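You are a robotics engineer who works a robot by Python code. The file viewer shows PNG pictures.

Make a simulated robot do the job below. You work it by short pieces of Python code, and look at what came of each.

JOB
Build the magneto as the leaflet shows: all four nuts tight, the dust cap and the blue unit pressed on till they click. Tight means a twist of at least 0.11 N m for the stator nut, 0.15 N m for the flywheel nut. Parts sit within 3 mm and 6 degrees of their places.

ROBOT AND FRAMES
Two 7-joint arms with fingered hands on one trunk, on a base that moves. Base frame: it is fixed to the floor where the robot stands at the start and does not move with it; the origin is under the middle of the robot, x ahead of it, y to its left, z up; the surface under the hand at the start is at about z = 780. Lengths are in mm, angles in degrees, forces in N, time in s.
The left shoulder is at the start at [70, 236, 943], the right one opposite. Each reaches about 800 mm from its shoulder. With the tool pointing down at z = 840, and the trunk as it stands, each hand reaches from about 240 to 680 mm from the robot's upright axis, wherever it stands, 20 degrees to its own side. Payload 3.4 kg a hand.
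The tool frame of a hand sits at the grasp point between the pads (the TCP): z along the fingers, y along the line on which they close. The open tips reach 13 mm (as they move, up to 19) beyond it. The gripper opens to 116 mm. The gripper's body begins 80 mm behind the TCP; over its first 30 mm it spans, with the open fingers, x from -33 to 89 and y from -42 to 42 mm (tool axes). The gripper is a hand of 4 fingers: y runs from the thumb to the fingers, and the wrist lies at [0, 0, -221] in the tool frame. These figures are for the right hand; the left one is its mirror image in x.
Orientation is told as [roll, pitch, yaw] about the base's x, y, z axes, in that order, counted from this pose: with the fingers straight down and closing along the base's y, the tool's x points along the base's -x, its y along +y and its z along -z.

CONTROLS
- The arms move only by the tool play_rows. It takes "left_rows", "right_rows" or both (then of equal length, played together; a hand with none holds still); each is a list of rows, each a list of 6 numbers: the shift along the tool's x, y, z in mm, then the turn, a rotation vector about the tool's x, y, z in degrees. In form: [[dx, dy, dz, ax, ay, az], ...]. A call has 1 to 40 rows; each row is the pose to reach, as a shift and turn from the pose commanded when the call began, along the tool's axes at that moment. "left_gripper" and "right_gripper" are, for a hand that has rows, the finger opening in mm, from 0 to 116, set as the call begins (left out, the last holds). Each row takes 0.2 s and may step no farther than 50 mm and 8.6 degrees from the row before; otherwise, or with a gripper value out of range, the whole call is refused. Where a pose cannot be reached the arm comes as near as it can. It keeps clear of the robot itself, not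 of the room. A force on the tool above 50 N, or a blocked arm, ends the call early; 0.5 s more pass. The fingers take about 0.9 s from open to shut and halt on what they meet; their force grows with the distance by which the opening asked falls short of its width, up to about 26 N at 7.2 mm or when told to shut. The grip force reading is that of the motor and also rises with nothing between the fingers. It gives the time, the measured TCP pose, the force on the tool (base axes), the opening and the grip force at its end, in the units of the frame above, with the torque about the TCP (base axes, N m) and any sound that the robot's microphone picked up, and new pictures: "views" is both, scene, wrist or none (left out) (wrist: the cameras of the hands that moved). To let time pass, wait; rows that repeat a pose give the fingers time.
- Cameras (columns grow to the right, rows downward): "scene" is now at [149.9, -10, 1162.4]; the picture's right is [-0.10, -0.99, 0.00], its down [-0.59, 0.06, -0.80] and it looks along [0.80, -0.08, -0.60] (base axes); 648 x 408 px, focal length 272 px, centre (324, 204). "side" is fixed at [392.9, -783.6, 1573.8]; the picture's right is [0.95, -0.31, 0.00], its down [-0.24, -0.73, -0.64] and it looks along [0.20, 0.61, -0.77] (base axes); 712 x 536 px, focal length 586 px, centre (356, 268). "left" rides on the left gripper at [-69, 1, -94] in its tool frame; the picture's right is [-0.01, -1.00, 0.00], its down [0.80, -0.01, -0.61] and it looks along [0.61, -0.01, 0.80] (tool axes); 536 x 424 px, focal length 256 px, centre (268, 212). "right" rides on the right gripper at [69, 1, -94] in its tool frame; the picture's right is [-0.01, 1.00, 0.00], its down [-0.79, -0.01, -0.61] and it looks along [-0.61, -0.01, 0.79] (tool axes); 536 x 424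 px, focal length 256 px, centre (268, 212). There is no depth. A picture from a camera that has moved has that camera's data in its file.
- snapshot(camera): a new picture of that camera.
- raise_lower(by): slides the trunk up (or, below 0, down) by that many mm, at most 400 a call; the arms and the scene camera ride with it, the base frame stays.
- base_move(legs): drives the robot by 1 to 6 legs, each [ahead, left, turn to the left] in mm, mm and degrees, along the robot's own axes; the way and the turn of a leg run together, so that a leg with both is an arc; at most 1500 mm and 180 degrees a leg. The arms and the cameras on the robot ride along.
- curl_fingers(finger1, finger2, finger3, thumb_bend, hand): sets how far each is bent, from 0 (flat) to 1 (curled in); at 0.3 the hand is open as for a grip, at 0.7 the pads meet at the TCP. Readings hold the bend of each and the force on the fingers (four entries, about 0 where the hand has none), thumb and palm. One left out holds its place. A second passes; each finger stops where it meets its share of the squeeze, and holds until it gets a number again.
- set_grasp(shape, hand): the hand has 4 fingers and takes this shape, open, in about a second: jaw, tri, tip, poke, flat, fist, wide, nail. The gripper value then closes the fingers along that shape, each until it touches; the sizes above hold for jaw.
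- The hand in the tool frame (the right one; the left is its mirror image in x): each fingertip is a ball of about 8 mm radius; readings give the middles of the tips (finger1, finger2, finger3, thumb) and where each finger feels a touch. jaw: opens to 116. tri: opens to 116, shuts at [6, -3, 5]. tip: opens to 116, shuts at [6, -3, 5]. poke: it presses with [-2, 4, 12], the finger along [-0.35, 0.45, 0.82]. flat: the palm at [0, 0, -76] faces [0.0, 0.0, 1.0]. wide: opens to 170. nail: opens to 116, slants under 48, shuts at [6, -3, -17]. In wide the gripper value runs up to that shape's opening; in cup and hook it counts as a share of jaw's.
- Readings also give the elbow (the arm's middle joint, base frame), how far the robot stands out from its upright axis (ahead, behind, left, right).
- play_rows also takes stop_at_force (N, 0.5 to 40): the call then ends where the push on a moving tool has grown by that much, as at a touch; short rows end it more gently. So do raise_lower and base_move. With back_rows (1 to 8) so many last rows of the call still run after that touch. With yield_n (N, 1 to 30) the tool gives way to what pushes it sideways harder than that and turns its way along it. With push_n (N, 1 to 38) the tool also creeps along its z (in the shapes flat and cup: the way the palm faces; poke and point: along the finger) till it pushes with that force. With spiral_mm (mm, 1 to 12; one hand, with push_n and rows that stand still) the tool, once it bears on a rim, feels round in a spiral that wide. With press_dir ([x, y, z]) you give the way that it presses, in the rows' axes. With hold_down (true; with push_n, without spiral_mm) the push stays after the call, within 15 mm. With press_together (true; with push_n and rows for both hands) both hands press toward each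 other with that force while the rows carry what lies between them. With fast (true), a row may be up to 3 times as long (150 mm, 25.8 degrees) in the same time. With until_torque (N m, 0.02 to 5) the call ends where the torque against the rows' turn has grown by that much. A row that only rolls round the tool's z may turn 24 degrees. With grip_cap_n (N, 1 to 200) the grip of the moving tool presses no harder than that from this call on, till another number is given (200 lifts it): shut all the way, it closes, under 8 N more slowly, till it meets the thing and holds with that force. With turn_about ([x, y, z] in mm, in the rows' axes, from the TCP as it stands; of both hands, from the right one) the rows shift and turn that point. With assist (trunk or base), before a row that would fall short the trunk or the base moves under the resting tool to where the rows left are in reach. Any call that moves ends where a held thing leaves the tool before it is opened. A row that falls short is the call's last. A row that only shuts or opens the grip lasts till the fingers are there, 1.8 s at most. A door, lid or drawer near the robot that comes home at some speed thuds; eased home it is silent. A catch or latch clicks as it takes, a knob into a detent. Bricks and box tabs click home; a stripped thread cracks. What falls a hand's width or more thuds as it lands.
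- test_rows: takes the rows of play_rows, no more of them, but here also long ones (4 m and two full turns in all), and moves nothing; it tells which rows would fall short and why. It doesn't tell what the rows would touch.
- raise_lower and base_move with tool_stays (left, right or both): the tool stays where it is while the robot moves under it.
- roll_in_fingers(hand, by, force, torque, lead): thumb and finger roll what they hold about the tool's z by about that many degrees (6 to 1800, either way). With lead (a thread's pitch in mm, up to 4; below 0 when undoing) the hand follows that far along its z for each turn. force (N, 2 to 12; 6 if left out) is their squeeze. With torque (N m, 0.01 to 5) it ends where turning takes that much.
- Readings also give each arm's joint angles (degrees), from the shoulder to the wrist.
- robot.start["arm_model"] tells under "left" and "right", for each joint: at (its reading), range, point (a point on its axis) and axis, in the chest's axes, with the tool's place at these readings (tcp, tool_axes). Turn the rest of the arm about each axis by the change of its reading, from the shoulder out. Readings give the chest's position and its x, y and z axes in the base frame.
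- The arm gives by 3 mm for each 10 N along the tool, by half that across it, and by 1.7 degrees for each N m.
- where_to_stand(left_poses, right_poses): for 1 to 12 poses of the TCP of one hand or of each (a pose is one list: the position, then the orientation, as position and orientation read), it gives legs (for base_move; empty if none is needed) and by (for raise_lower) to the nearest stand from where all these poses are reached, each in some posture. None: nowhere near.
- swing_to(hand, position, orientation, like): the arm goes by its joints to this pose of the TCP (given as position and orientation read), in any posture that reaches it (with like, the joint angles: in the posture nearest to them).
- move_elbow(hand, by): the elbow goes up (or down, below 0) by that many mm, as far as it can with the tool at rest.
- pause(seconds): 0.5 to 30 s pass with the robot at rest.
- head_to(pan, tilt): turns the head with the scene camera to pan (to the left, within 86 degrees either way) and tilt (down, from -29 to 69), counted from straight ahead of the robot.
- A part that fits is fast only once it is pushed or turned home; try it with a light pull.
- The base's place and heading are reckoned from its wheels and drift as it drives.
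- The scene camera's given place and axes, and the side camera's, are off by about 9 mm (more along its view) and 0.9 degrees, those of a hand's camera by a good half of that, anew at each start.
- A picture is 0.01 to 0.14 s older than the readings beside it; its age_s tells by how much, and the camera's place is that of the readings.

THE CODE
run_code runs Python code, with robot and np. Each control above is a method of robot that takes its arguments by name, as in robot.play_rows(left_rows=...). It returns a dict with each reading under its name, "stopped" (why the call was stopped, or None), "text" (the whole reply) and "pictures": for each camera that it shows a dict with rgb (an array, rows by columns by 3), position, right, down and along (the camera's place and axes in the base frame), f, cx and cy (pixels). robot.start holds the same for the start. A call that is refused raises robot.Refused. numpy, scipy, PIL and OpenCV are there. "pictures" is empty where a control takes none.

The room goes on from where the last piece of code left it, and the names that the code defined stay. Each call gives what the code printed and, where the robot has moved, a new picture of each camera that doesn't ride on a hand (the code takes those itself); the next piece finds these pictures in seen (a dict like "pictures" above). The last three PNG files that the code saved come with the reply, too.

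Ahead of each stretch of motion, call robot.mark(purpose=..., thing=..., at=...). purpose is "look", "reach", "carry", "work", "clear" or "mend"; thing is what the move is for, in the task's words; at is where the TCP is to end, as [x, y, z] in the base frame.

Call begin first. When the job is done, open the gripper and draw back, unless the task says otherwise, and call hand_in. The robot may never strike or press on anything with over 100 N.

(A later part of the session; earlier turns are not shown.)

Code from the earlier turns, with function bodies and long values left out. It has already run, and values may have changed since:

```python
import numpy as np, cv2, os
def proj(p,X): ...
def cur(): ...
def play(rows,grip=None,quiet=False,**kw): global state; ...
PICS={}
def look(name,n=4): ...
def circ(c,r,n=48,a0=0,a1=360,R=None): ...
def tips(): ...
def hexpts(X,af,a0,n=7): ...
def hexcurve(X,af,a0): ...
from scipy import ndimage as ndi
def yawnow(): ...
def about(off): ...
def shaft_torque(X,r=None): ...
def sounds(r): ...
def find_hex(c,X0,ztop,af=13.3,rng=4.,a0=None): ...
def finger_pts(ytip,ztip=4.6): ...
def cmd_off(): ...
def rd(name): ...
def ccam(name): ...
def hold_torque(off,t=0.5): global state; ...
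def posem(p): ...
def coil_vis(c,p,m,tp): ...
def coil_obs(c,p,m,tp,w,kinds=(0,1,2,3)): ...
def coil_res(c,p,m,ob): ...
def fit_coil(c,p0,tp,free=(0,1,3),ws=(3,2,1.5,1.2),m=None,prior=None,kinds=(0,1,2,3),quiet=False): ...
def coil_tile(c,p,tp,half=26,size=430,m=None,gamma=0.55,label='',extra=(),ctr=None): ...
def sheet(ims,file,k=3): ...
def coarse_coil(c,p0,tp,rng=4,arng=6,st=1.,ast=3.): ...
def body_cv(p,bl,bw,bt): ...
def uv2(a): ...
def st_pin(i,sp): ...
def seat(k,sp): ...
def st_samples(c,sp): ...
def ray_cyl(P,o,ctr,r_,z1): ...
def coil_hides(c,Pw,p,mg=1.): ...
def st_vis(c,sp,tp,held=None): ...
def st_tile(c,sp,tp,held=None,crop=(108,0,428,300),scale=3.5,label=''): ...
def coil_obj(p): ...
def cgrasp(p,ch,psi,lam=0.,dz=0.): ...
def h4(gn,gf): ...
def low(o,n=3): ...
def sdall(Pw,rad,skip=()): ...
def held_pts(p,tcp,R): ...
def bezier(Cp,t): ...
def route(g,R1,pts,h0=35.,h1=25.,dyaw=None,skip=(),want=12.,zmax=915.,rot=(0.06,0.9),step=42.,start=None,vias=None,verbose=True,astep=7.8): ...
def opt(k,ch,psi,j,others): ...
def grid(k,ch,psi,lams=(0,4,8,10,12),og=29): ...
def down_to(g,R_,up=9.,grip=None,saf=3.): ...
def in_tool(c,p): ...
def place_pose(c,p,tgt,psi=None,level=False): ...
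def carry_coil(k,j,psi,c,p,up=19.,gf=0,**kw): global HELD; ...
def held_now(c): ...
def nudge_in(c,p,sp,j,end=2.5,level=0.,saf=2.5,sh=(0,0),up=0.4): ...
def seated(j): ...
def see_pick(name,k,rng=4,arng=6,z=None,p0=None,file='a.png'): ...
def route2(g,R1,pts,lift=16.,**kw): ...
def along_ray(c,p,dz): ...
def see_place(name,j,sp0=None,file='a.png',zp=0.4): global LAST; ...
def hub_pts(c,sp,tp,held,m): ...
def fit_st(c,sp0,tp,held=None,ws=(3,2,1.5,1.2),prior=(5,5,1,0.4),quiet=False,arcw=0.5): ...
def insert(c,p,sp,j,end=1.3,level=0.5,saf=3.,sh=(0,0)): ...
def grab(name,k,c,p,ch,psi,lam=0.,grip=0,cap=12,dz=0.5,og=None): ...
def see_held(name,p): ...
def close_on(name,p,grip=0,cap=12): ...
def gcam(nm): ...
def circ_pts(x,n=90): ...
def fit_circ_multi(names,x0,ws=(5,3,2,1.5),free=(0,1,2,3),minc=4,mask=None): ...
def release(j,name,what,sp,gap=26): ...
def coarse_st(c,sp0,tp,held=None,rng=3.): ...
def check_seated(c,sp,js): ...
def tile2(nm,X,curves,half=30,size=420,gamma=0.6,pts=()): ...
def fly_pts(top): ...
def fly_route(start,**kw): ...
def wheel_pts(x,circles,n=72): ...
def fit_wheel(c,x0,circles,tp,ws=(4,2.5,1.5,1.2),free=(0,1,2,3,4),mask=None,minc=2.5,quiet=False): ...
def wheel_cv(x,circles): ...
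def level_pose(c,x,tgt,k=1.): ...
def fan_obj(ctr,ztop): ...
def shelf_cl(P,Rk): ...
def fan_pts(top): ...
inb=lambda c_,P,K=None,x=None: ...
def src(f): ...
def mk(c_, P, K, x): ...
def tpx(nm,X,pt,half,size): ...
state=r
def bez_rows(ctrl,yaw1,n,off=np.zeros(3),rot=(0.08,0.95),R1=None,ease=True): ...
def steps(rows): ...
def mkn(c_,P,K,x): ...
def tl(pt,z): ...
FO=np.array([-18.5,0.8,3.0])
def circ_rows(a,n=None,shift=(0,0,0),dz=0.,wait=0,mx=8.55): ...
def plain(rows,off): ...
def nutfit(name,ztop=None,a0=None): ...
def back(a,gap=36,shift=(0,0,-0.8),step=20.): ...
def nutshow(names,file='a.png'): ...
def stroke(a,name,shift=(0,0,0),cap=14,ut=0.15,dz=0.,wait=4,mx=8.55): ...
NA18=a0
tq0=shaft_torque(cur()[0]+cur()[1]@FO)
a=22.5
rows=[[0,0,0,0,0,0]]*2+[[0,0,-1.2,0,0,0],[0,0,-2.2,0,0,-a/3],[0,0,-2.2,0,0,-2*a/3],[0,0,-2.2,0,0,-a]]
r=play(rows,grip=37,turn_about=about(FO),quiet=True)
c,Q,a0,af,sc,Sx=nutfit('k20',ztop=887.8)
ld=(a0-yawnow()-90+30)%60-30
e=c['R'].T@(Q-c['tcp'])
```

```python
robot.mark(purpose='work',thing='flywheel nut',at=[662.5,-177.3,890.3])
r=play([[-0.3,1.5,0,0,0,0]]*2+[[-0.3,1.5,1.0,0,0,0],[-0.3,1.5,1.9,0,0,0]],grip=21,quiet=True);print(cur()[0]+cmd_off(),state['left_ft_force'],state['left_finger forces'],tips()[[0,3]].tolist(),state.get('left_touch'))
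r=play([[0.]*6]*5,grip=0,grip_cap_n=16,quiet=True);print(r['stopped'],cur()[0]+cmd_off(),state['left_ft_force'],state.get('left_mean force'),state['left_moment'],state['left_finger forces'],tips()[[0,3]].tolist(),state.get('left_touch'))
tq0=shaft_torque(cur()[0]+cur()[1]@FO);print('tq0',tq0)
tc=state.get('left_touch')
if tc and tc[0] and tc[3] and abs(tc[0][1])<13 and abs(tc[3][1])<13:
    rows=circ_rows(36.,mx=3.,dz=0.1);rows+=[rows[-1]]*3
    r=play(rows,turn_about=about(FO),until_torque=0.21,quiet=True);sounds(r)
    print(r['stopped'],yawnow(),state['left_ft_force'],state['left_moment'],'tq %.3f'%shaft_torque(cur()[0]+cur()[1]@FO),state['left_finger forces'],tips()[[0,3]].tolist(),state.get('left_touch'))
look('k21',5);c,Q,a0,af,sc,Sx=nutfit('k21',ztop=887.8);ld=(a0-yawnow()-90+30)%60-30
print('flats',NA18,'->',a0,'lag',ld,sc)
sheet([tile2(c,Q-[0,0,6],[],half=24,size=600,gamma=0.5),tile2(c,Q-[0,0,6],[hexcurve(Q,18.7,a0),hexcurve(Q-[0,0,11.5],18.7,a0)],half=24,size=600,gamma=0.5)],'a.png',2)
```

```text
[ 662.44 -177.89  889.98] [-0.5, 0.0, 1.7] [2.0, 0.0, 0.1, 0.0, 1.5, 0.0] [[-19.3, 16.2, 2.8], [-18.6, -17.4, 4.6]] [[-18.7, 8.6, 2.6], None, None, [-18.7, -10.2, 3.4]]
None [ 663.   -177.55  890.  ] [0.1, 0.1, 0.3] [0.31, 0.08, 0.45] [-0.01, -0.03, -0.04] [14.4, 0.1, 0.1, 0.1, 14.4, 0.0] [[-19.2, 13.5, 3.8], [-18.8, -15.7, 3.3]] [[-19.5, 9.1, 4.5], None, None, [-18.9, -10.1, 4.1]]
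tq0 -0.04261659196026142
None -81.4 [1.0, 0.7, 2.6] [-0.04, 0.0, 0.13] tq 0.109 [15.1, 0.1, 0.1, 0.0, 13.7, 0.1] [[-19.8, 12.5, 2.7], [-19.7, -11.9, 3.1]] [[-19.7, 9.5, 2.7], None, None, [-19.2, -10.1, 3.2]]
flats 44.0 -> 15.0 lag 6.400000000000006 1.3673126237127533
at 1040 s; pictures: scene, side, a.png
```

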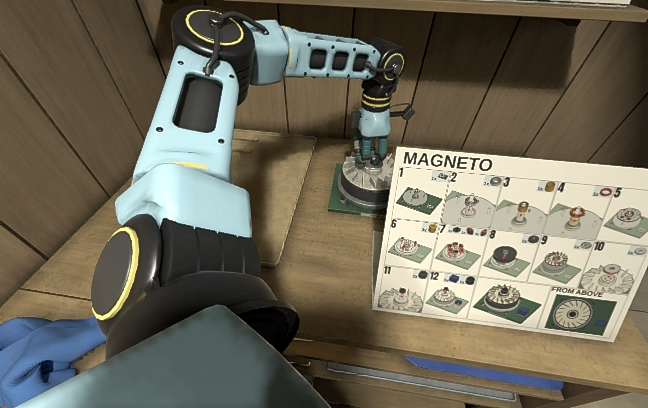

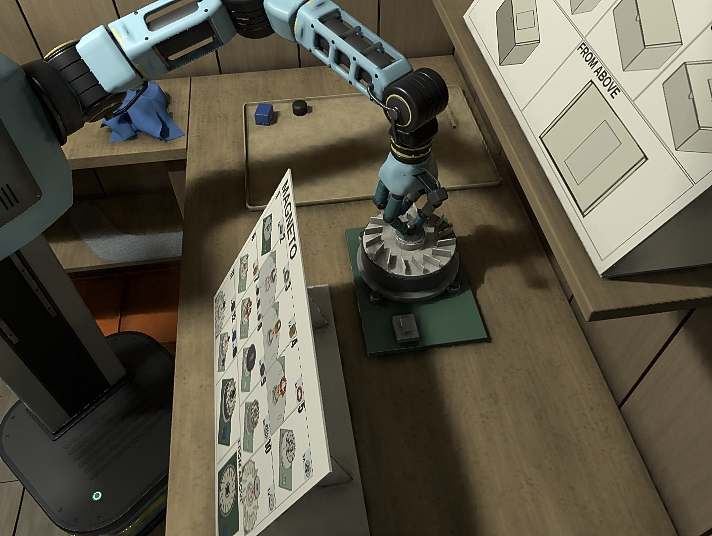

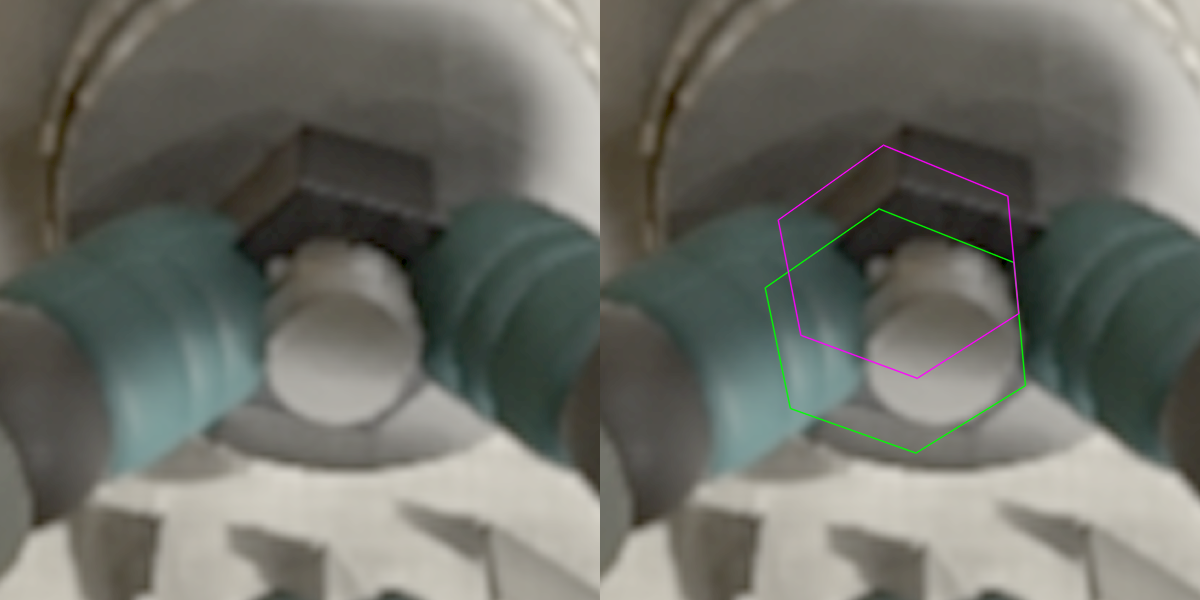

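```python
def nutang(name):
    c_=ccam(name)
    Sx=fit_wheel(c_,[675.6,-190.6,895.5,0,0],[(5.3,0)],None,free=(0,1),ws=(5,3,1.5),quiet=True)
    # near side only: bottom and top edges of the two faces that look at the camera
    best=[]
    for a in np.arange(0,60,1.):
        tot=[]
        for z in (887.8,876.4):
            Pn,k=hexpts([Sx[0],Sx[1],z],18.9,a,9);an=np.radians(a+60*k);nv=np.c_[np.cos(an),np.sin(an),0*an]
            d=c_['position']-Pn;vis=(nv[:,:2]@(d[0,:2]/np.linalg.norm(d[0,:2])))>0.45
            g=c_['rgb'].astype(float).mean(2);g=ndi.gaussian_filter(g,0.5)
            def smp(P_): q=proj(c_,P_)-0.5;return ndi.map_coordinates(g,[q[:,1],q[:,0]],order=1)
            tot.append(max(np.abs(np.log((smp(Pn[vis]+nv[vis]*(o+.45))+8)/(smp(Pn[vis]+nv[vis]*(o-.45))+8))).mean() for o in (-0.6,-0.3,0,0.3,0.6)))
        best.append(sum(tot))
    return float(np.argmax(best)),Sx[:3]
for nm in ('k16','k17','k18','k20','k21'): print(nm,nutang(nm))
rows=circ_rows(33.,mx=3.,dz=0.);rows+=[rows[-1]]*3
r=play(rows,turn_about=about(FO),until_torque=0.12,quiet=True);sounds(r)
print(r['stopped'],yawnow(),state['left_ft_force'],state.get('left_mean force'),state['left_moment'],'tq %.3f'%shaft_torque(cur()[0]+cur()[1]@FO),state['left_finger forces'],tips()[[0,3]].tolist(),state.get('left_touch'))
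look('k22',5);c=ccam('k22');a0,Sx=nutang('k22');print('flats',a0,'lag',(a0-yawnow()-90+30)%60-30,c['R'].T@(Sx-c['tcp']))
Q=np.array([Sx[0],Sx[1],887.8])
sheet([tile2(c,Q-[0,0,6],[],half=24,size=600,gamma=0.5),tile2(c,Q-[0,0,6],[hexcurve(Q,18.7,a0),hexcurve(Q-[0,0,11.5],18.7,a0)],half=24,size=600,gamma=0.5)],'a.png',2)
```

```text
k16 (31.0, array([ 673.9 , -190.89,  895.5 ]))
k17 (40.0, array([ 675.42, -191.49,  895.5 ]))
k18 (44.0, array([ 674.76, -191.18,  895.5 ]))
k20 (43.0, array([ 675.67, -190.44,  895.5 ]))
k21 (23.0, array([ 675.24, -191.29,  895.5 ]))
stopped in row 5 (left hand): the torque grew by the amount asked; the commanded pose is now the measured one -90.7 [-1.1, 0.9, 0.5] None [-0.03, 0.0, 0.18] tq 0.200 [16.1, 0.0, 0.0, 0.0, 15.7, 0.0] [[-19.8, 12.5, 2.7], [-19.7, -11.9, 3.1]] [[-19.1, 10.1, 2.8], None, None, [-20.1, -10.4, 2.7]]
flats 23.0 lag 23.700000000000003 [-19.94  -0.25  -5.44]
at 1042 s; pictures: scene, side, a.png
```

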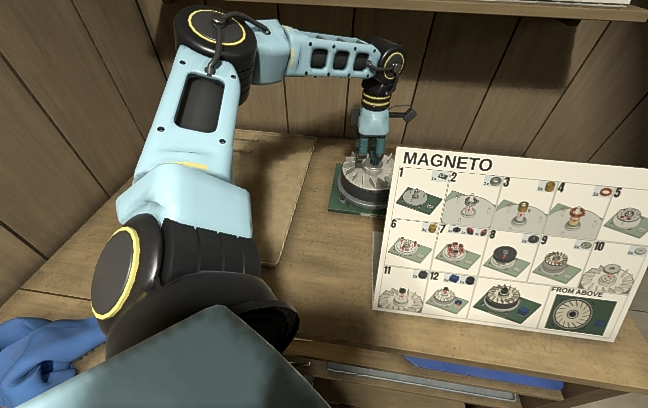

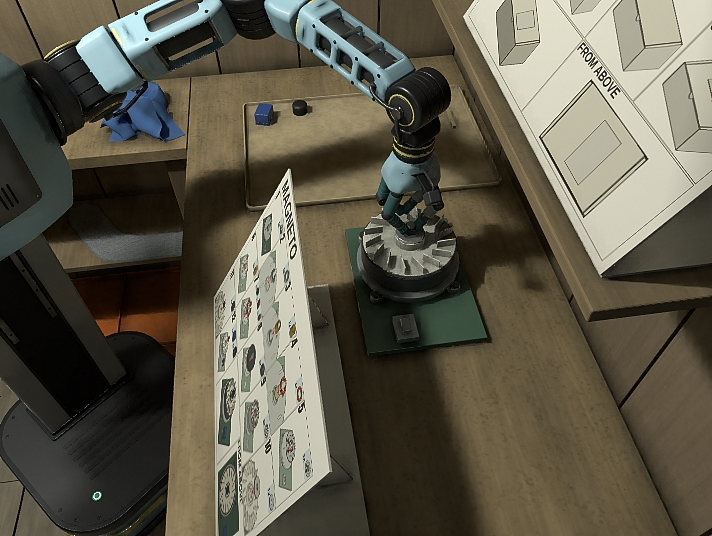

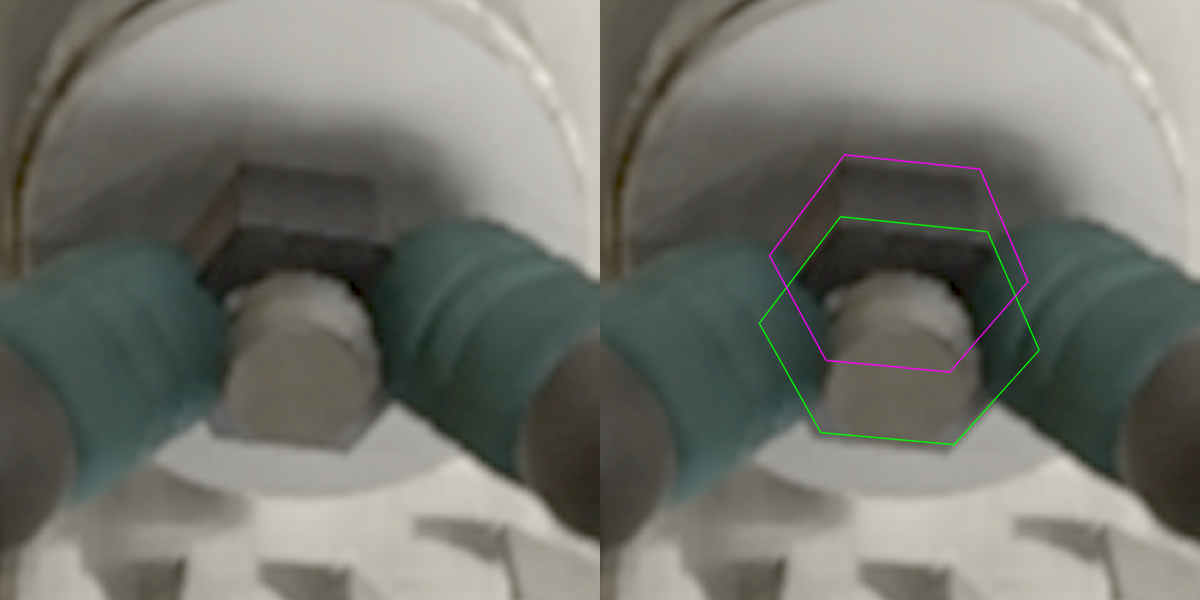

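```python
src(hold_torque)
vals=[]
for i in range(3): vals.append(hold_torque(FO*np.array([1,1,0]),0.5))
print(np.mean(vals),state['text'][:700])
```

```text
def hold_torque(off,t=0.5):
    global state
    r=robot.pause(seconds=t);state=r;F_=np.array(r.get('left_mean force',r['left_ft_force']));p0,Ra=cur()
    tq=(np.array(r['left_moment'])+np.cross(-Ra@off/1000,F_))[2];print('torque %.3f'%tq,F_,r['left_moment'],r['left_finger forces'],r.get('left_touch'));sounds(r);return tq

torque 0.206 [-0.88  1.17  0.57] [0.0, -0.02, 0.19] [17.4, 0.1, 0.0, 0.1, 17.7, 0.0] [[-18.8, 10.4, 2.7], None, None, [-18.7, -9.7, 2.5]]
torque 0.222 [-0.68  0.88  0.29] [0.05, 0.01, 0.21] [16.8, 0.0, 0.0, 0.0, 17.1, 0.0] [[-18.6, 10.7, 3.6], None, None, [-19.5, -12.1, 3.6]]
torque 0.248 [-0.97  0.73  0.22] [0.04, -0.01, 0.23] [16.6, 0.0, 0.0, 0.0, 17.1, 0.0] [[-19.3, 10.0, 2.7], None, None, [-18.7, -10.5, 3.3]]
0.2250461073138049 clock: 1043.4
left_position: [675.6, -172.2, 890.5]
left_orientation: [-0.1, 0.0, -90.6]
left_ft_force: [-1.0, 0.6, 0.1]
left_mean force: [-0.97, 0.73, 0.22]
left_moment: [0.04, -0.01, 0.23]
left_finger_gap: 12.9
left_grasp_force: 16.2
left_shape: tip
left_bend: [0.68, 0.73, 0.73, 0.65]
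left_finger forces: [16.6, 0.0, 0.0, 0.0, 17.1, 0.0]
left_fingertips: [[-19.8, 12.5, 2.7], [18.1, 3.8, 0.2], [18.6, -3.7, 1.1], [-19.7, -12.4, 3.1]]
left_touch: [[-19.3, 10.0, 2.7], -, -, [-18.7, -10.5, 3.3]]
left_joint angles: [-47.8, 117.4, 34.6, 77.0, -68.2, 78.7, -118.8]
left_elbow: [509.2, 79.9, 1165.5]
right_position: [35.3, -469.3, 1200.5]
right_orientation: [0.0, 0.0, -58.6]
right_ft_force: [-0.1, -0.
at 1043 s; pictures: scene, side
```

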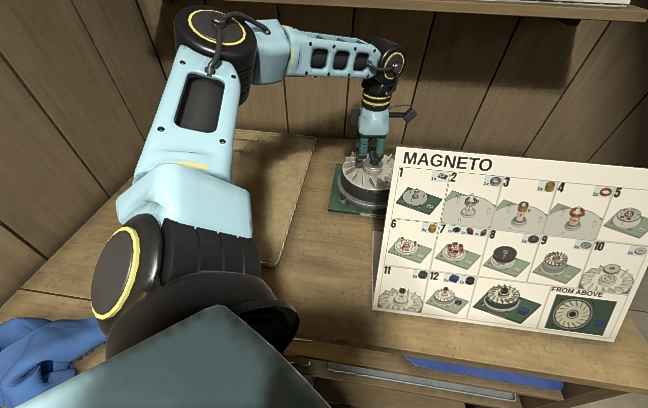

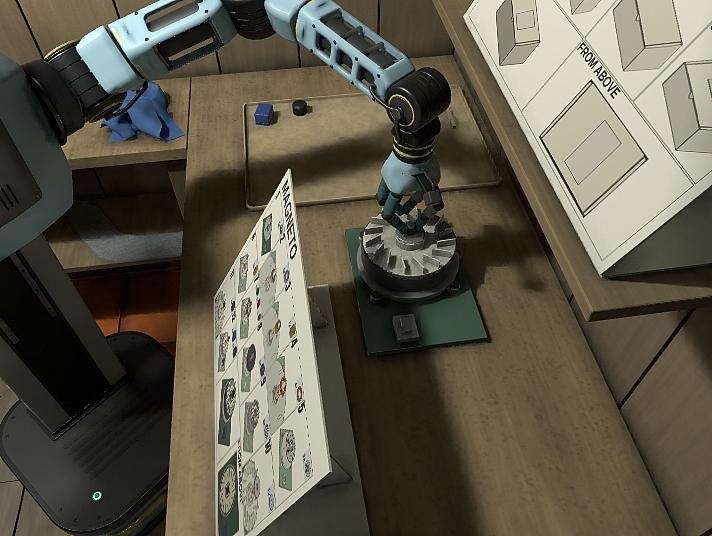

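```python
a=27.
rows=[[0,0,0,0,0,0]]*2+[[0,0,-0.3,0,0,-a*k/4] for k in range(1,5)]+[[-0.4,-0.3,0.,0,0,-a]]
r=play(rows,grip=27,turn_about=about(FO),quiet=True);sounds(r);print(r['stopped'],yawnow(),cur()[0]+cmd_off(),state['left_ft_force'],state['left_finger forces'],tips()[[0,3]].tolist())
look('k23',4);c,Q,a0,af,sc,Sx=nutfit('k23',ztop=887.8);ld=(a0-yawnow()-90+30)%60-30
e=c['R'].T@(Q-c['tcp']);print('nut',Q,a0,af,sc,'lead',ld,'nut in tool',e,nutang('k23'))
sheet([tile2(c,Q-[0,0,6],[],half=24,size=600,gamma=0.5),tile2(c,Q-[0,0,6],[hexcurve(Q,18.7,a0),hexcurve(Q-[0,0,11.5],18.7,a0)],half=24,size=600,gamma=0.5)],'a.png',2)
```

```text
None -63.9 [ 666.93 -174.29  890.1 ] [-0.3, 0.1, -0.5] [0.0, 0.1, 0.1, 0.0, 0.0, 0.0] [[-19.8, 23.0, 5.3], [-19.6, -21.9, 5.0]]
nut [ 675.08 -190.68  887.8 ] 21.0 18.9 1.8608533223033343 lead -5.099999999999994 nut in tool [-18.29   0.13   2.4 ] (24.0, array([ 675.32, -191.08,  895.5 ]))
at 1046 s; pictures: scene, side, a.png
```

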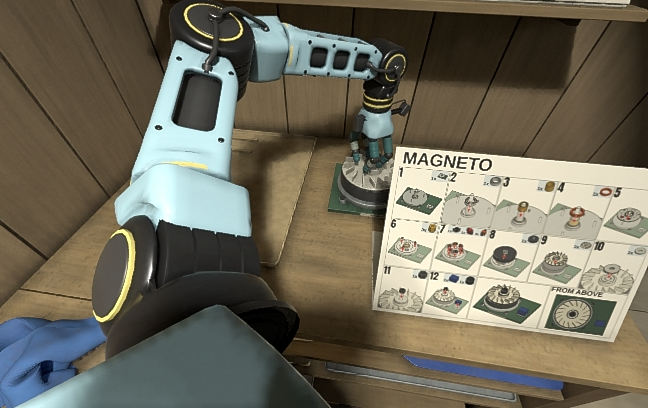

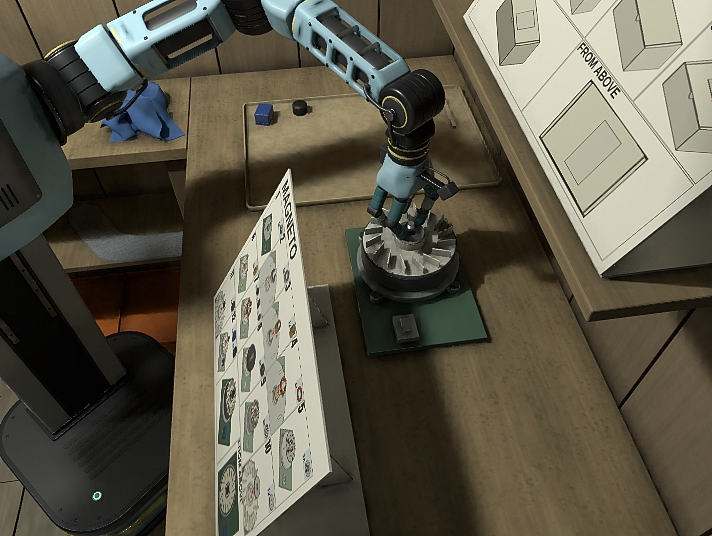

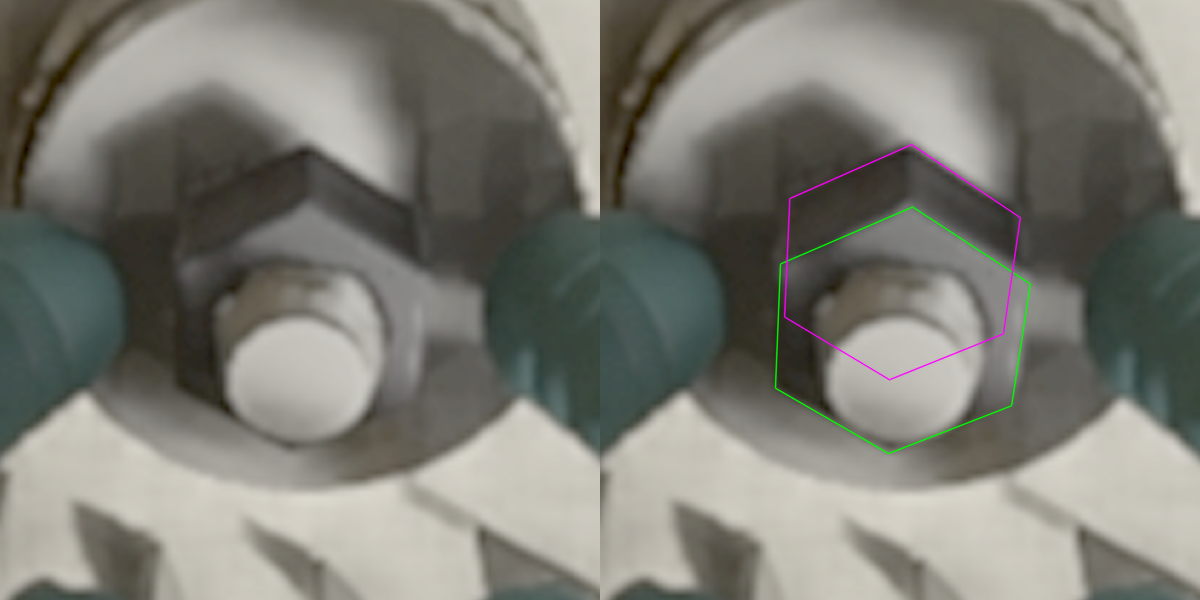

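```python
r=play([[0.2,-0.4,-1.6,0,0,0]]*2,quiet=True)
r=play([[0,0,0,0,0,0]]*2+[[0,0,0.8,0,0,0],[0,0,1.3,0,0,0]],grip=22,quiet=True)
r=play([[0.]*6]*5,grip=0,grip_cap_n=11,quiet=True);print(r['stopped'],cur()[0]+cmd_off(),state.get('left_mean force'),state['left_moment'],state['left_finger forces'],tips()[[0,3]].tolist(),state.get('left_touch'))
tc=state.get('left_touch');ims=[]
def nutpic(name):
    look(name,5);c=ccam(name);a0,Sx=nutang(name);Q=np.array([Sx[0],Sx[1],887.8]);print(name,'flats',a0,'lag',(a0-yawnow()-90+30)%60-30,c['R'].T@(Sx-c['tcp']))
    return tile2(name,Q-[0,0,6],[hexcurve(Q,18.7,a0)],half=20,size=600,gamma=0.5)
ims.append(nutpic('k24'))
if tc and tc[0] and tc[3] and abs(tc[0][1])<13 and abs(tc[3][1])<13:
    rows=circ_rows(24.,mx=2.);rows+=[rows[-1]]*3
    r=play(rows,turn_about=about(FO),until_torque=0.2,quiet=True);sounds(r)
    print(r['stopped'],yawnow(),state['left_ft_force'],state.get('left_mean force'),state['left_moment'],'tq %.3f'%shaft_torque(cur()[0]+cur()[1]@FO),state['left_finger forces'],tips()[[0,3]].tolist(),state.get('left_touch'))
    ims.append(nutpic('k25'))
sheet(ims,'a.png',2)
```

```text
None [ 666.68 -174.65  890.92] [0.06, -0.17, 2.69] [-0.06, -0.05, -0.04] [10.4, 0.1, 0.1, 0.1, 9.9, 0.0] [[-18.8, 12.4, 4.4], [-18.4, -10.8, 3.4]] [[-18.8, 10.1, 4.0], None, None, [-17.5, -9.1, 4.3]]
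k24 flats 22.0 lag -4.0 [-19.02   0.57  -4.48]
stopped in row 13 (left hand): the torque grew by the amount asked; the commanded pose is now the measured one -87.4 [-0.1, 0.9, 0.8] None [0.0, -0.02, 0.16] tq 0.160 [13.4, 0.1, 0.0, 0.1, 13.1, 0.0] [[-18.8, 12.9, 4.1], [-19.1, -11.3, 3.4]] [[-19.2, 10.9, 3.6], None, None, [-18.7, -8.5, 3.5]]
k25 flats 18.0 lag 15.400000000000006 [-19.17   0.48  -4.54]
at 1054 s; pictures: scene, side, a.png
```

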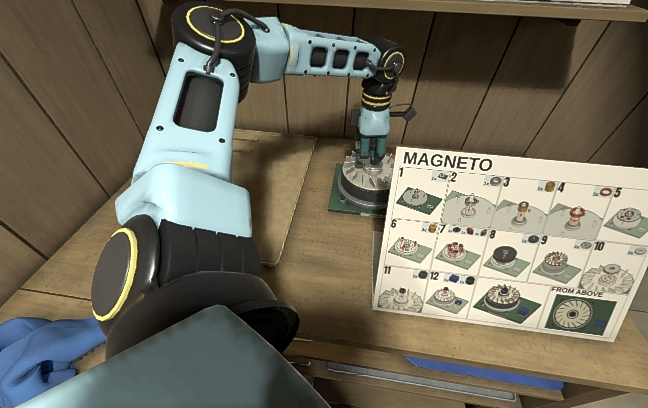

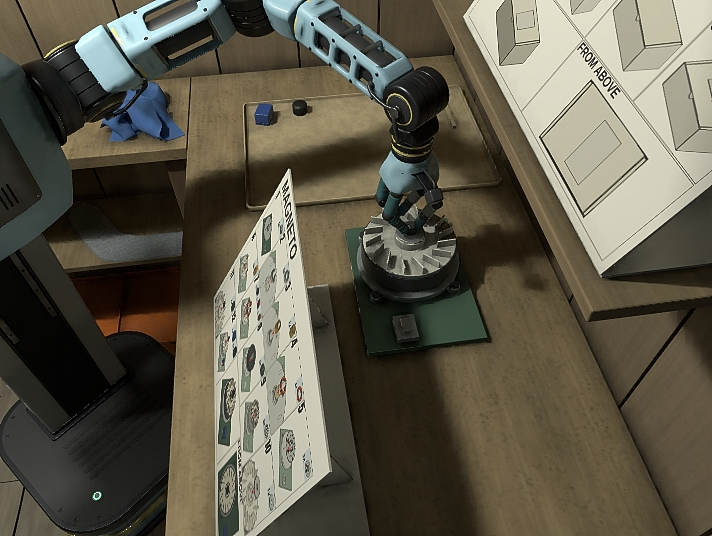

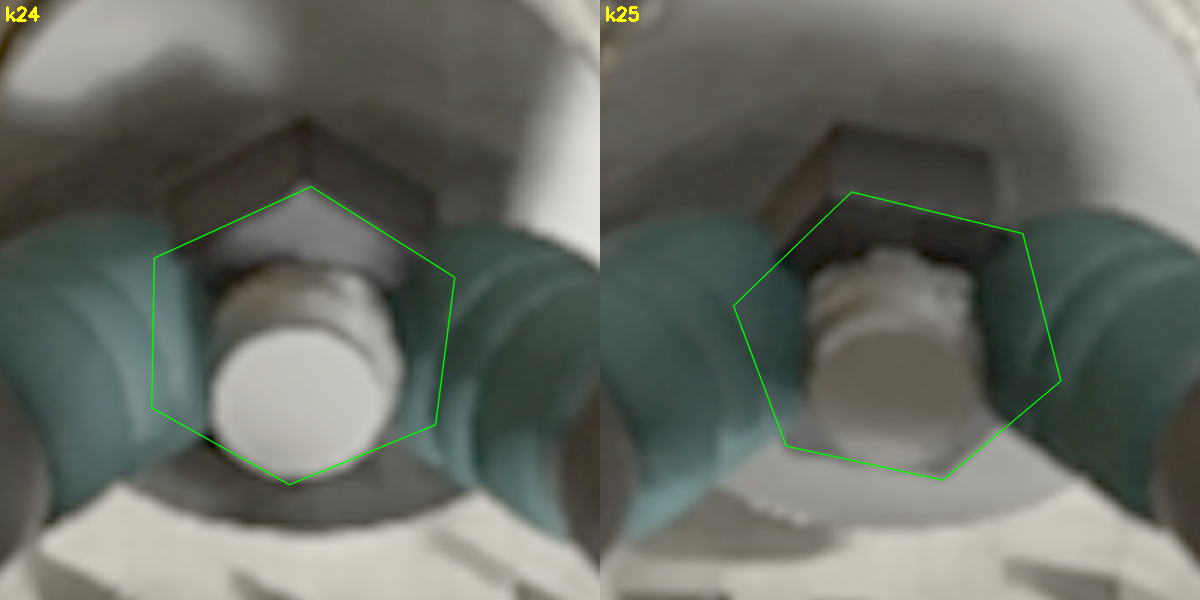

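```python
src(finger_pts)
ims=[]
for nm in ('k3','k15','k24','k25'):
    c_=gcam(nm);cv=[]
    for t in PICS[nm]['tips'][[0,3]]:
        P_=c_['tcp']+c_['R']@t;d=P_-c_['position'];d/=np.linalg.norm(d);e1=np.cross(d,[0,0,1.]);e1/=np.linalg.norm(e1);e2=np.cross(d,e1)
        cv.append(np.array([P_+8*(np.cos(a)*e1+np.sin(a)*e2) for a in np.linspace(0,6.28,40)]))
    ims.append(tile2(nm,c_['tcp']+c_['R']@np.array([-19,0,-4.]),cv,half=42,size=700,gamma=0.5))
sheet(ims,'a.png',2)
print(state['left_bend'])
```

```text
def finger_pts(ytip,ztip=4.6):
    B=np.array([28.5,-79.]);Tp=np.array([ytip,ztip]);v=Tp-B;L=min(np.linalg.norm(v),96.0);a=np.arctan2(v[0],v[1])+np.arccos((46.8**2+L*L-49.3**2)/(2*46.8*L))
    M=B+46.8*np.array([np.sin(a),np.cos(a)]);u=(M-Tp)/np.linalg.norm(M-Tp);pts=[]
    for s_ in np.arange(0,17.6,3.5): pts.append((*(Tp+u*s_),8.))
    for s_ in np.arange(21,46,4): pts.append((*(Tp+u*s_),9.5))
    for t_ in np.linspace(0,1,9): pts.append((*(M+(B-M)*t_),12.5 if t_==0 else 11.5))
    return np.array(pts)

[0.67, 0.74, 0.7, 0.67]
at 1054 s; pictures: a.png
```

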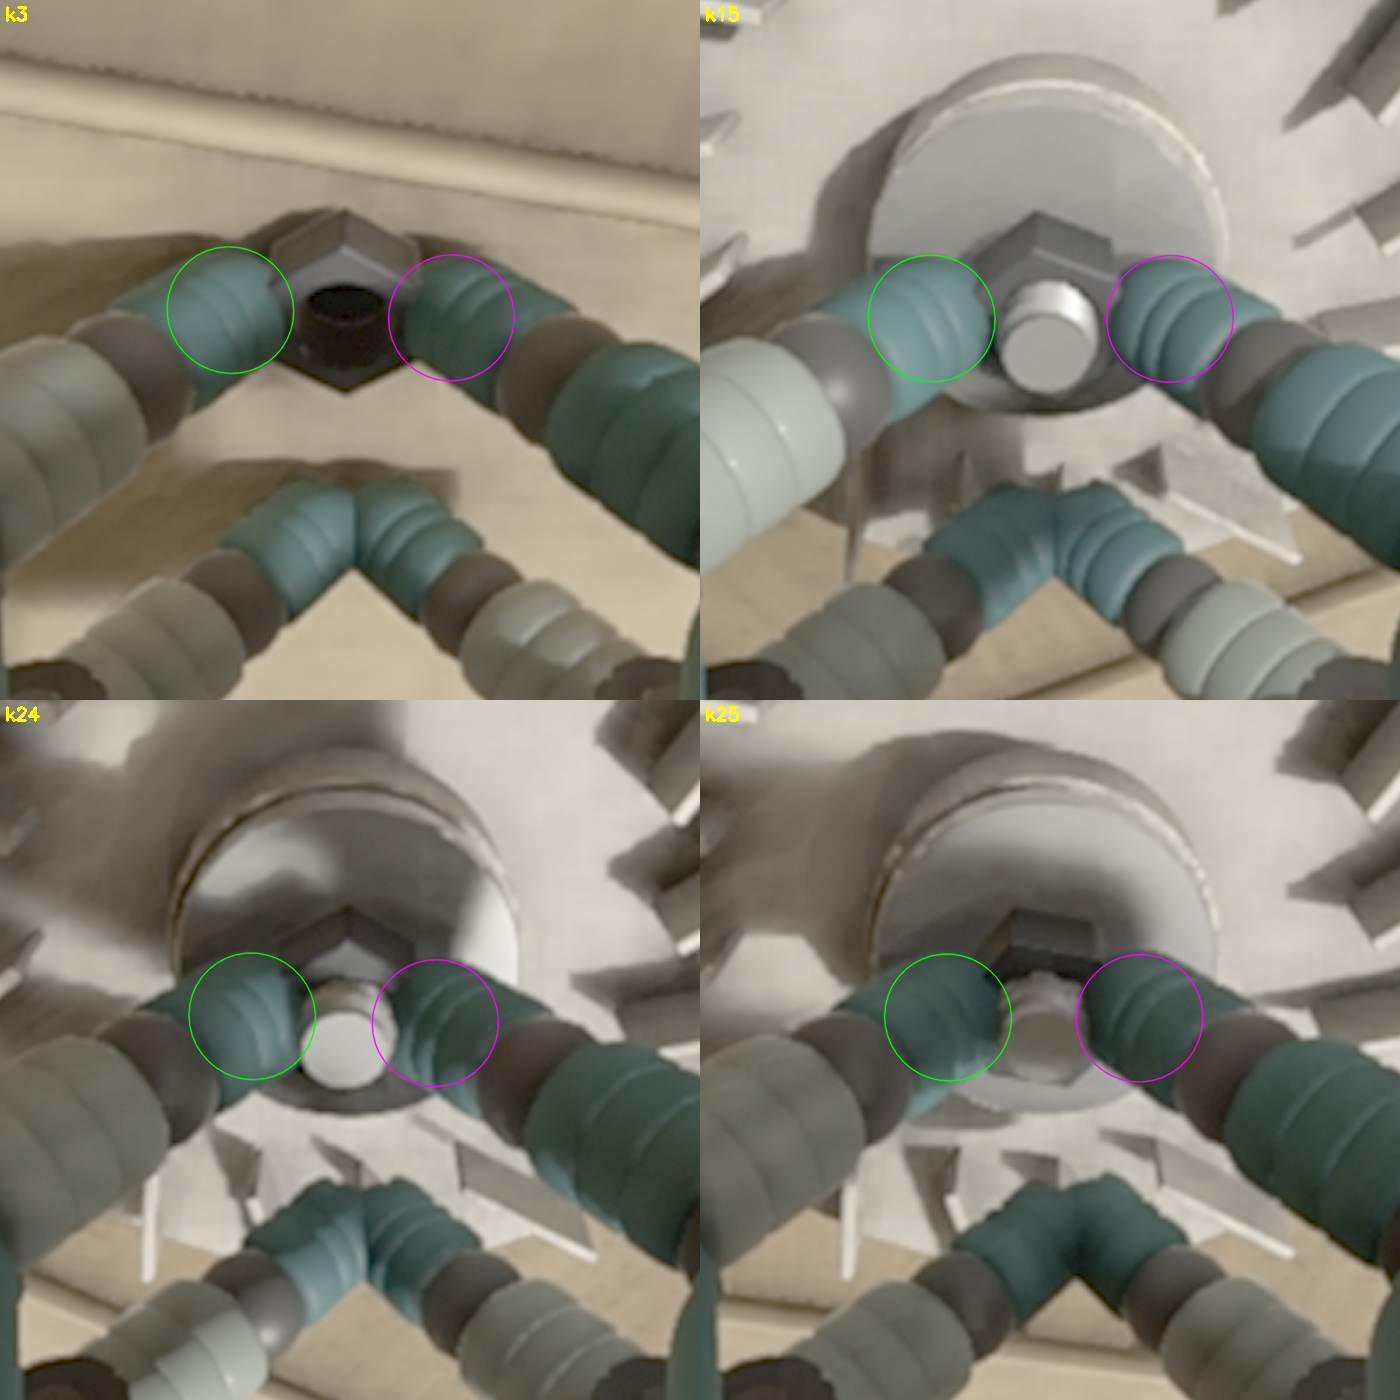

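```python
robot.mark(purpose='mend',thing='flywheel nut',at=[669.,-173.5,869.])
a=19.
rows=[[0,0,0,0,0,0]]*2+[[0,0,-3.5*k,0,0,-a*k/3] for k in range(1,4)]
r=play(rows,grip=40,turn_about=about(FO),quiet=True);sounds(r);print(r['stopped'],yawnow(),cur()[0]+cmd_off(),state['left_finger forces'])
r=robot.set_grasp(shape='nail',hand='left');state=r;print(tips().tolist(),state['left_finger forces'])
z=(cur()[0]+cmd_off())[2]
rows=[[0,0,d_,0,0,0] for d_ in (0,0,2,6,12,18,z-879.)]
r=play(rows,grip=28,quiet=True,stop_at_force=3);print(r['stopped'],cur()[0]+cmd_off(),state['left_ft_force'],state['left_finger forces'],tips().tolist())
look('k26',4);c=ccam('k26');Q,a0,af,sc=find_hex(c,np.array([675.3,-190.9,887.8]),887.8,af=18.5,rng=2.);print(Q,a0,af,sc,'lead',(a0-yawnow()-90+30)%60-30,c['R'].T@(Q-c['tcp']))
sheet([tile2(c,Q-[0,0,6],[],half=30,size=600,gamma=0.5),tile2(c,Q-[0,0,6],[hexcurve(Q,18.7,a0),hexcurve(Q-[0,0,11.5],18.7,a0)],half=30,size=600,gamma=0.5)],'a.png',2)
```

```text
None -68.8 [ 667.99 -174.32  901.9 ] [0.1, 0.1, 0.0, 0.0, 0.1, 0.1]
[[-18.9, 64.2, 4.9], [18.8, 65.5, 5.4], [19.3, -64.9, 5.4], [-18.1, -66.3, 4.7]] [0.0, 0.0, 0.0, 0.1, 0.1, 0.0]
None [ 668.01 -174.06  879.03] [0.3, -0.5, -0.1] [0.0, 0.0, 0.0, 0.0, 0.0, 0.0] [[-18.7, 22.1, -17.1], [18.5, 22.5, -17.1], [19.5, -21.3, -18.1], [-18.6, -22.2, -17.6]]
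[ 675.5 -190.9  887.8] 22.0 19.15 2.01429344781986 lead 0.7999999999999972 [-18.43   0.85  -8.73]
at 1061 s; pictures: scene, side, a.png
```

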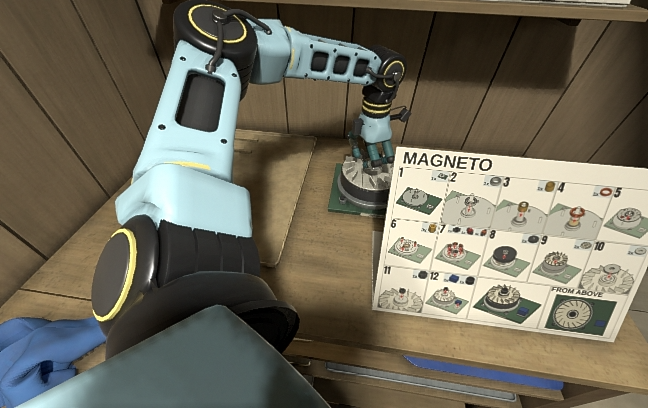

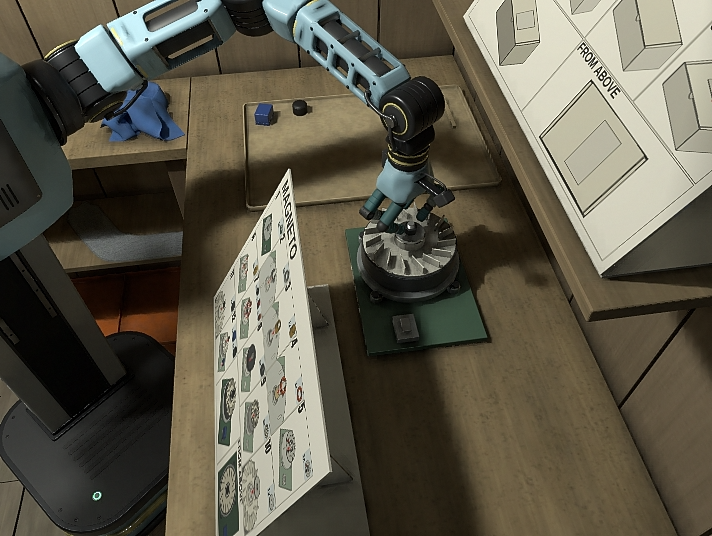

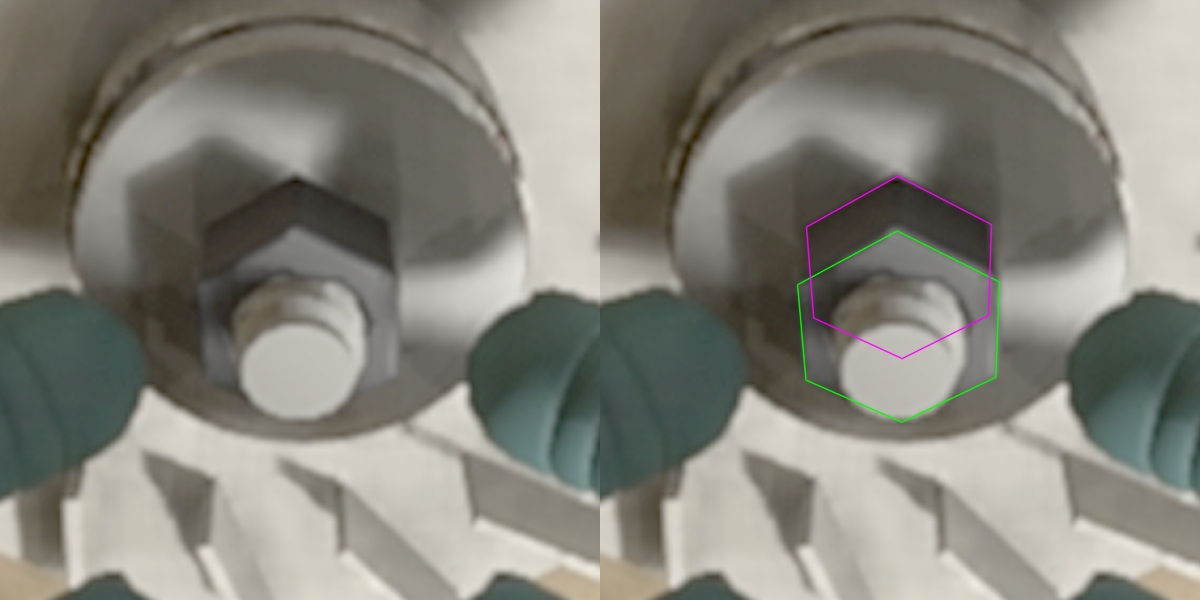

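```python
robot.mark(purpose='work',thing='flywheel nut',at=[668.,-174.,869.])
rows=[[0,0.1,d_,0,0,0] for d_ in (3,6,8,9,10,11,12)]
r=play(rows,grip=24,quiet=True,stop_at_force=2);print(r['stopped'],cur()[0]+cmd_off(),state['left_ft_force'],state['left_finger forces'],tips()[[0,3]].tolist(),state.get('left_touch'))
up=-0.8 if r['stopped'] else 0.
r=play([[0,0,up,0,0,0]]*6,grip=0,grip_cap_n=14,quiet=True);print(r['stopped'],cur()[0]+cmd_off(),state.get('left_mean force'),state['left_moment'],state['left_finger forces'],tips().tolist(),state.get('left_touch'))
sheet([nutpic('k27')],'a.png',1)
```

```text
stopped in row 7 (left hand): the force on the tool changed by as much as was asked; the commanded pose now lies on the row's line, as far along as the tool got [ 668.32 -174.41  868.08] [0.5, 0.0, 0.7] [0.1, 0.0, 0.0, 0.0, 0.3, 0.0] [[-18.7, 20.1, -17.2], [-17.6, -19.8, -17.1]] None
None [ 668.19 -174.57  868.58] [0.03, 0.14, 1.09] [-0.01, -0.04, 0.07] [10.0, 0.0, 0.1, 0.0, 9.8, 0.0] [[-19.4, 12.9, -17.8], [19.7, 4.3, -19.5], [19.6, -3.5, -17.9], [-18.0, -12.9, -17.5]] [[-22.0, 9.4, -12.0], None, None, [-15.5, -9.6, -12.2]]
k27 flats 22.0 lag 0.7999999999999972 [-18.42  -0.18 -26.87]
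at 1065 s; pictures: scene, side, a.png
```

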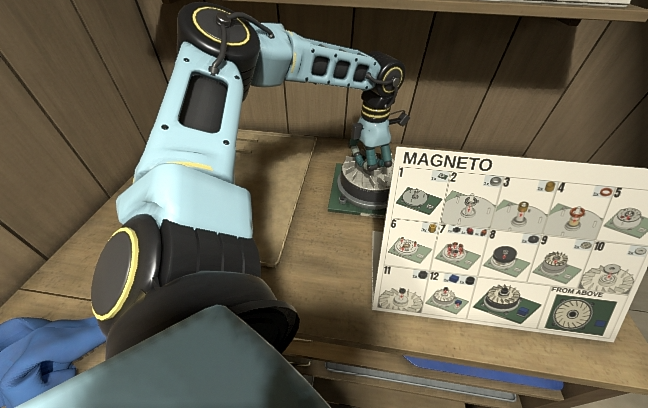

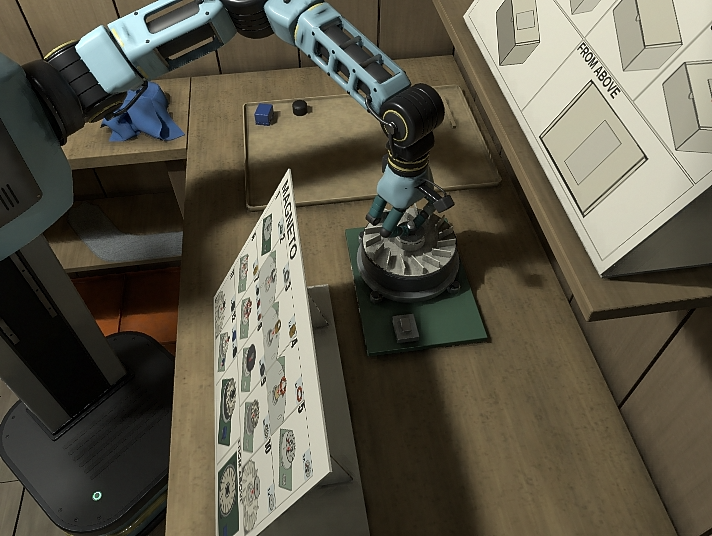

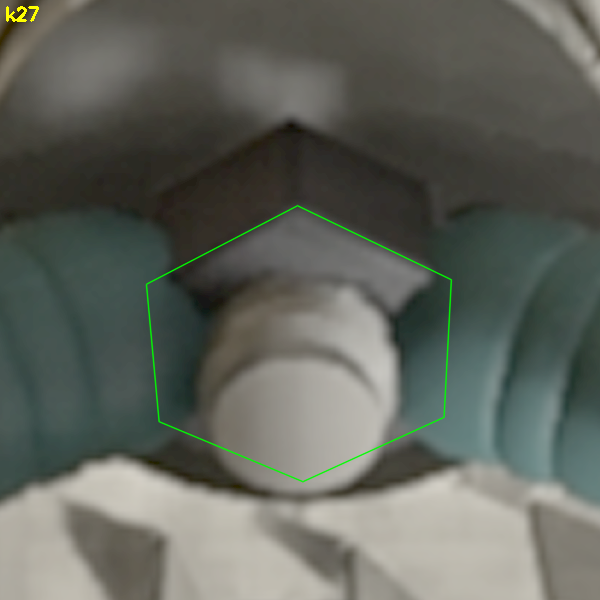

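```python
FO=np.array([-18.5,0.3,-19.2])
rows=circ_rows(30.,mx=2.);rows+=[rows[-1]]*3
r=play(rows,turn_about=about(FO),until_torque=0.17,quiet=True);sounds(r)
print(r['stopped'],yawnow(),state['left_ft_force'],state.get('left_mean force'),state['left_moment'],'tq %.3f'%shaft_torque(cur()[0]+cur()[1]@FO),state['left_finger forces'],tips()[[0,3]].tolist(),state.get('left_touch'))
hold_torque(FO*np.array([1,1,0]),0.5)
im=nutpic('k28');c=ccam('k28')
sheet([im,tile2(c,[675.4,-190.9,881.8],[],half=20,size=600,gamma=0.5)],'a.png',2)
```

```text
stopped in row 7 (left hand): the torque grew by the amount asked; the commanded pose is now the measured one -78.4 [0.2, 0.5, 1.2] None [-0.07, -0.03, 0.07] tq 0.064 [12.2, 0.0, 0.0, 0.0, 12.5, 0.0] [[-19.4, 12.9, -17.8], [-19.3, -12.4, -18.6]] [[-20.9, 9.6, -12.5], None, None, [-14.7, -9.8, -13.2]]
torque 0.036 [-0.09  1.32  2.27] [-0.05, -0.02, 0.04] [12.3, 0.1, 0.0, 0.1, 12.3, 0.0] [[-20.9, 9.4, -12.7], None, None, [-15.0, -10.5, -12.6]]
k28 flats 19.0 lag 7.400000000000006 [-18.66   0.34 -25.38]
at 1068 s; pictures: scene, side, a.png
```

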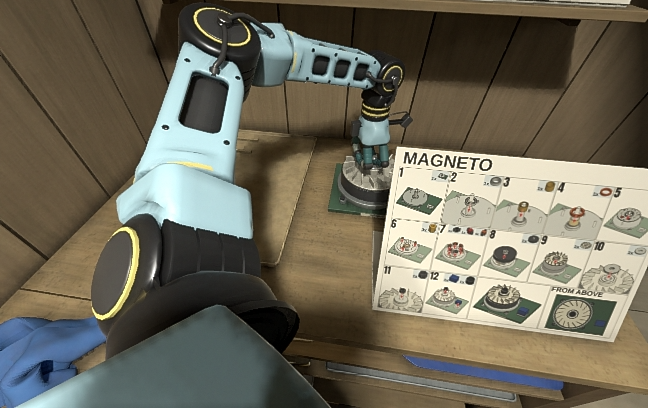

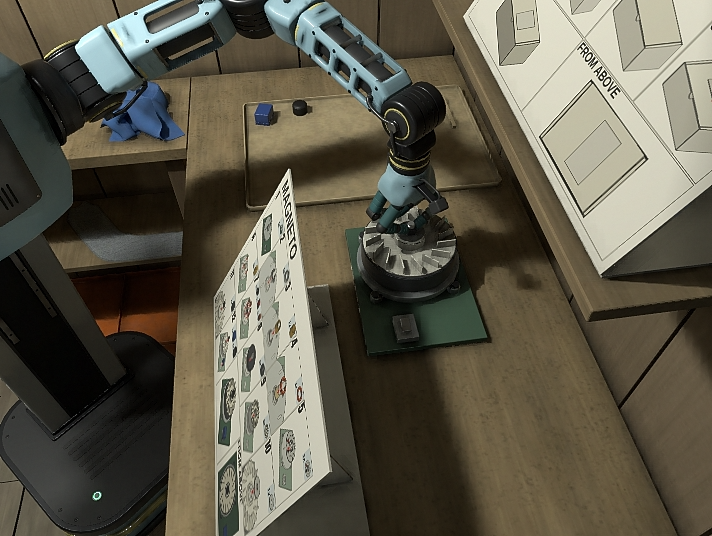

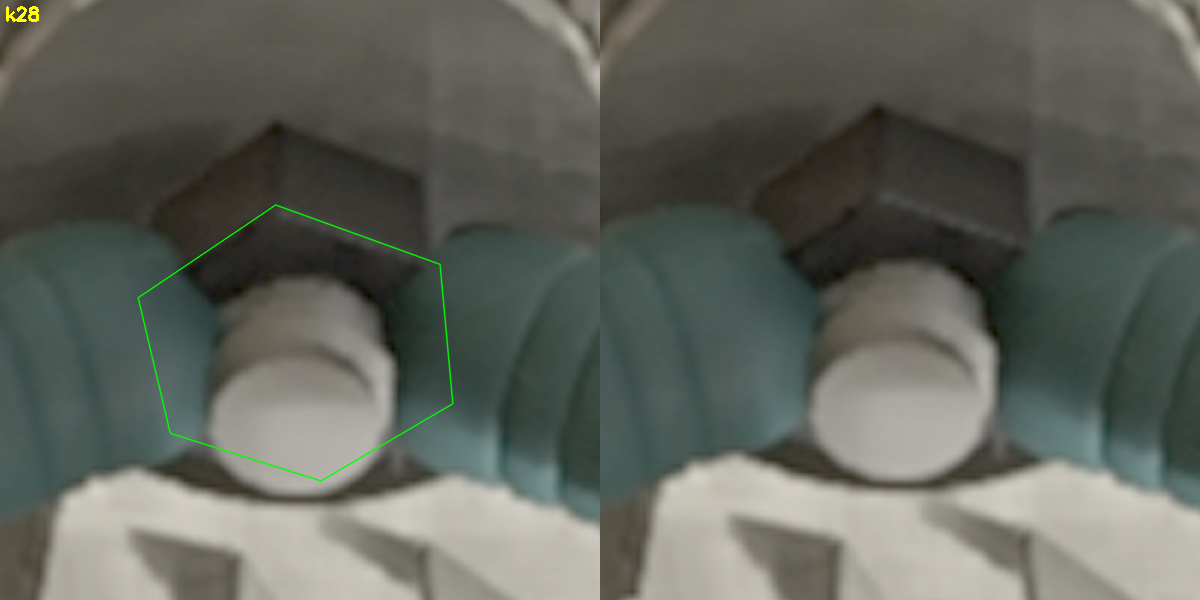

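```python
def tstep(a,name):
    rows=circ_rows(a,mx=1.5);rows+=[rows[-1]]*3
    r=play(rows,turn_about=about(FO),until_torque=0.4,quiet=True);sounds(r)
    F_=np.array(r.get('left_mean force',r['left_ft_force']));p0,Ra=cur();tq=(np.array(r['left_moment'])+np.cross(-Ra@(FO*[1,1,0])/1000,F_))[2]
    print(r['stopped'],yawnow(),F_,state['left_moment'],'tq %.3f'%tq,state['left_finger forces'],tips()[[0,3]].tolist(),state.get('left_touch'))
    return tq,nutpic(name)
ims=[]
for i in range(3):
    tq,im=tstep(4.5,'k%d'%(29+i));ims.append(im)
    if tq>0.2: break
sheet(ims,'a.png',3)
```

```text
None -82.5 [ 0.73 -1.61  2.4 ] [-0.02, 0.0, 0.23] tq 0.221 [14.6, 0.1, 0.1, 0.1, 16.6, 0.0] [[-18.5, 13.1, -17.1], [-18.4, -11.9, -16.9]] [[-21.3, 10.6, -12.5], None, None, [-14.5, -9.7, -11.7]]
k29 flats 17.0 lag 9.5 [-18.31   0.33 -25.36]
at 1069 s; pictures: scene, side, a.png
```

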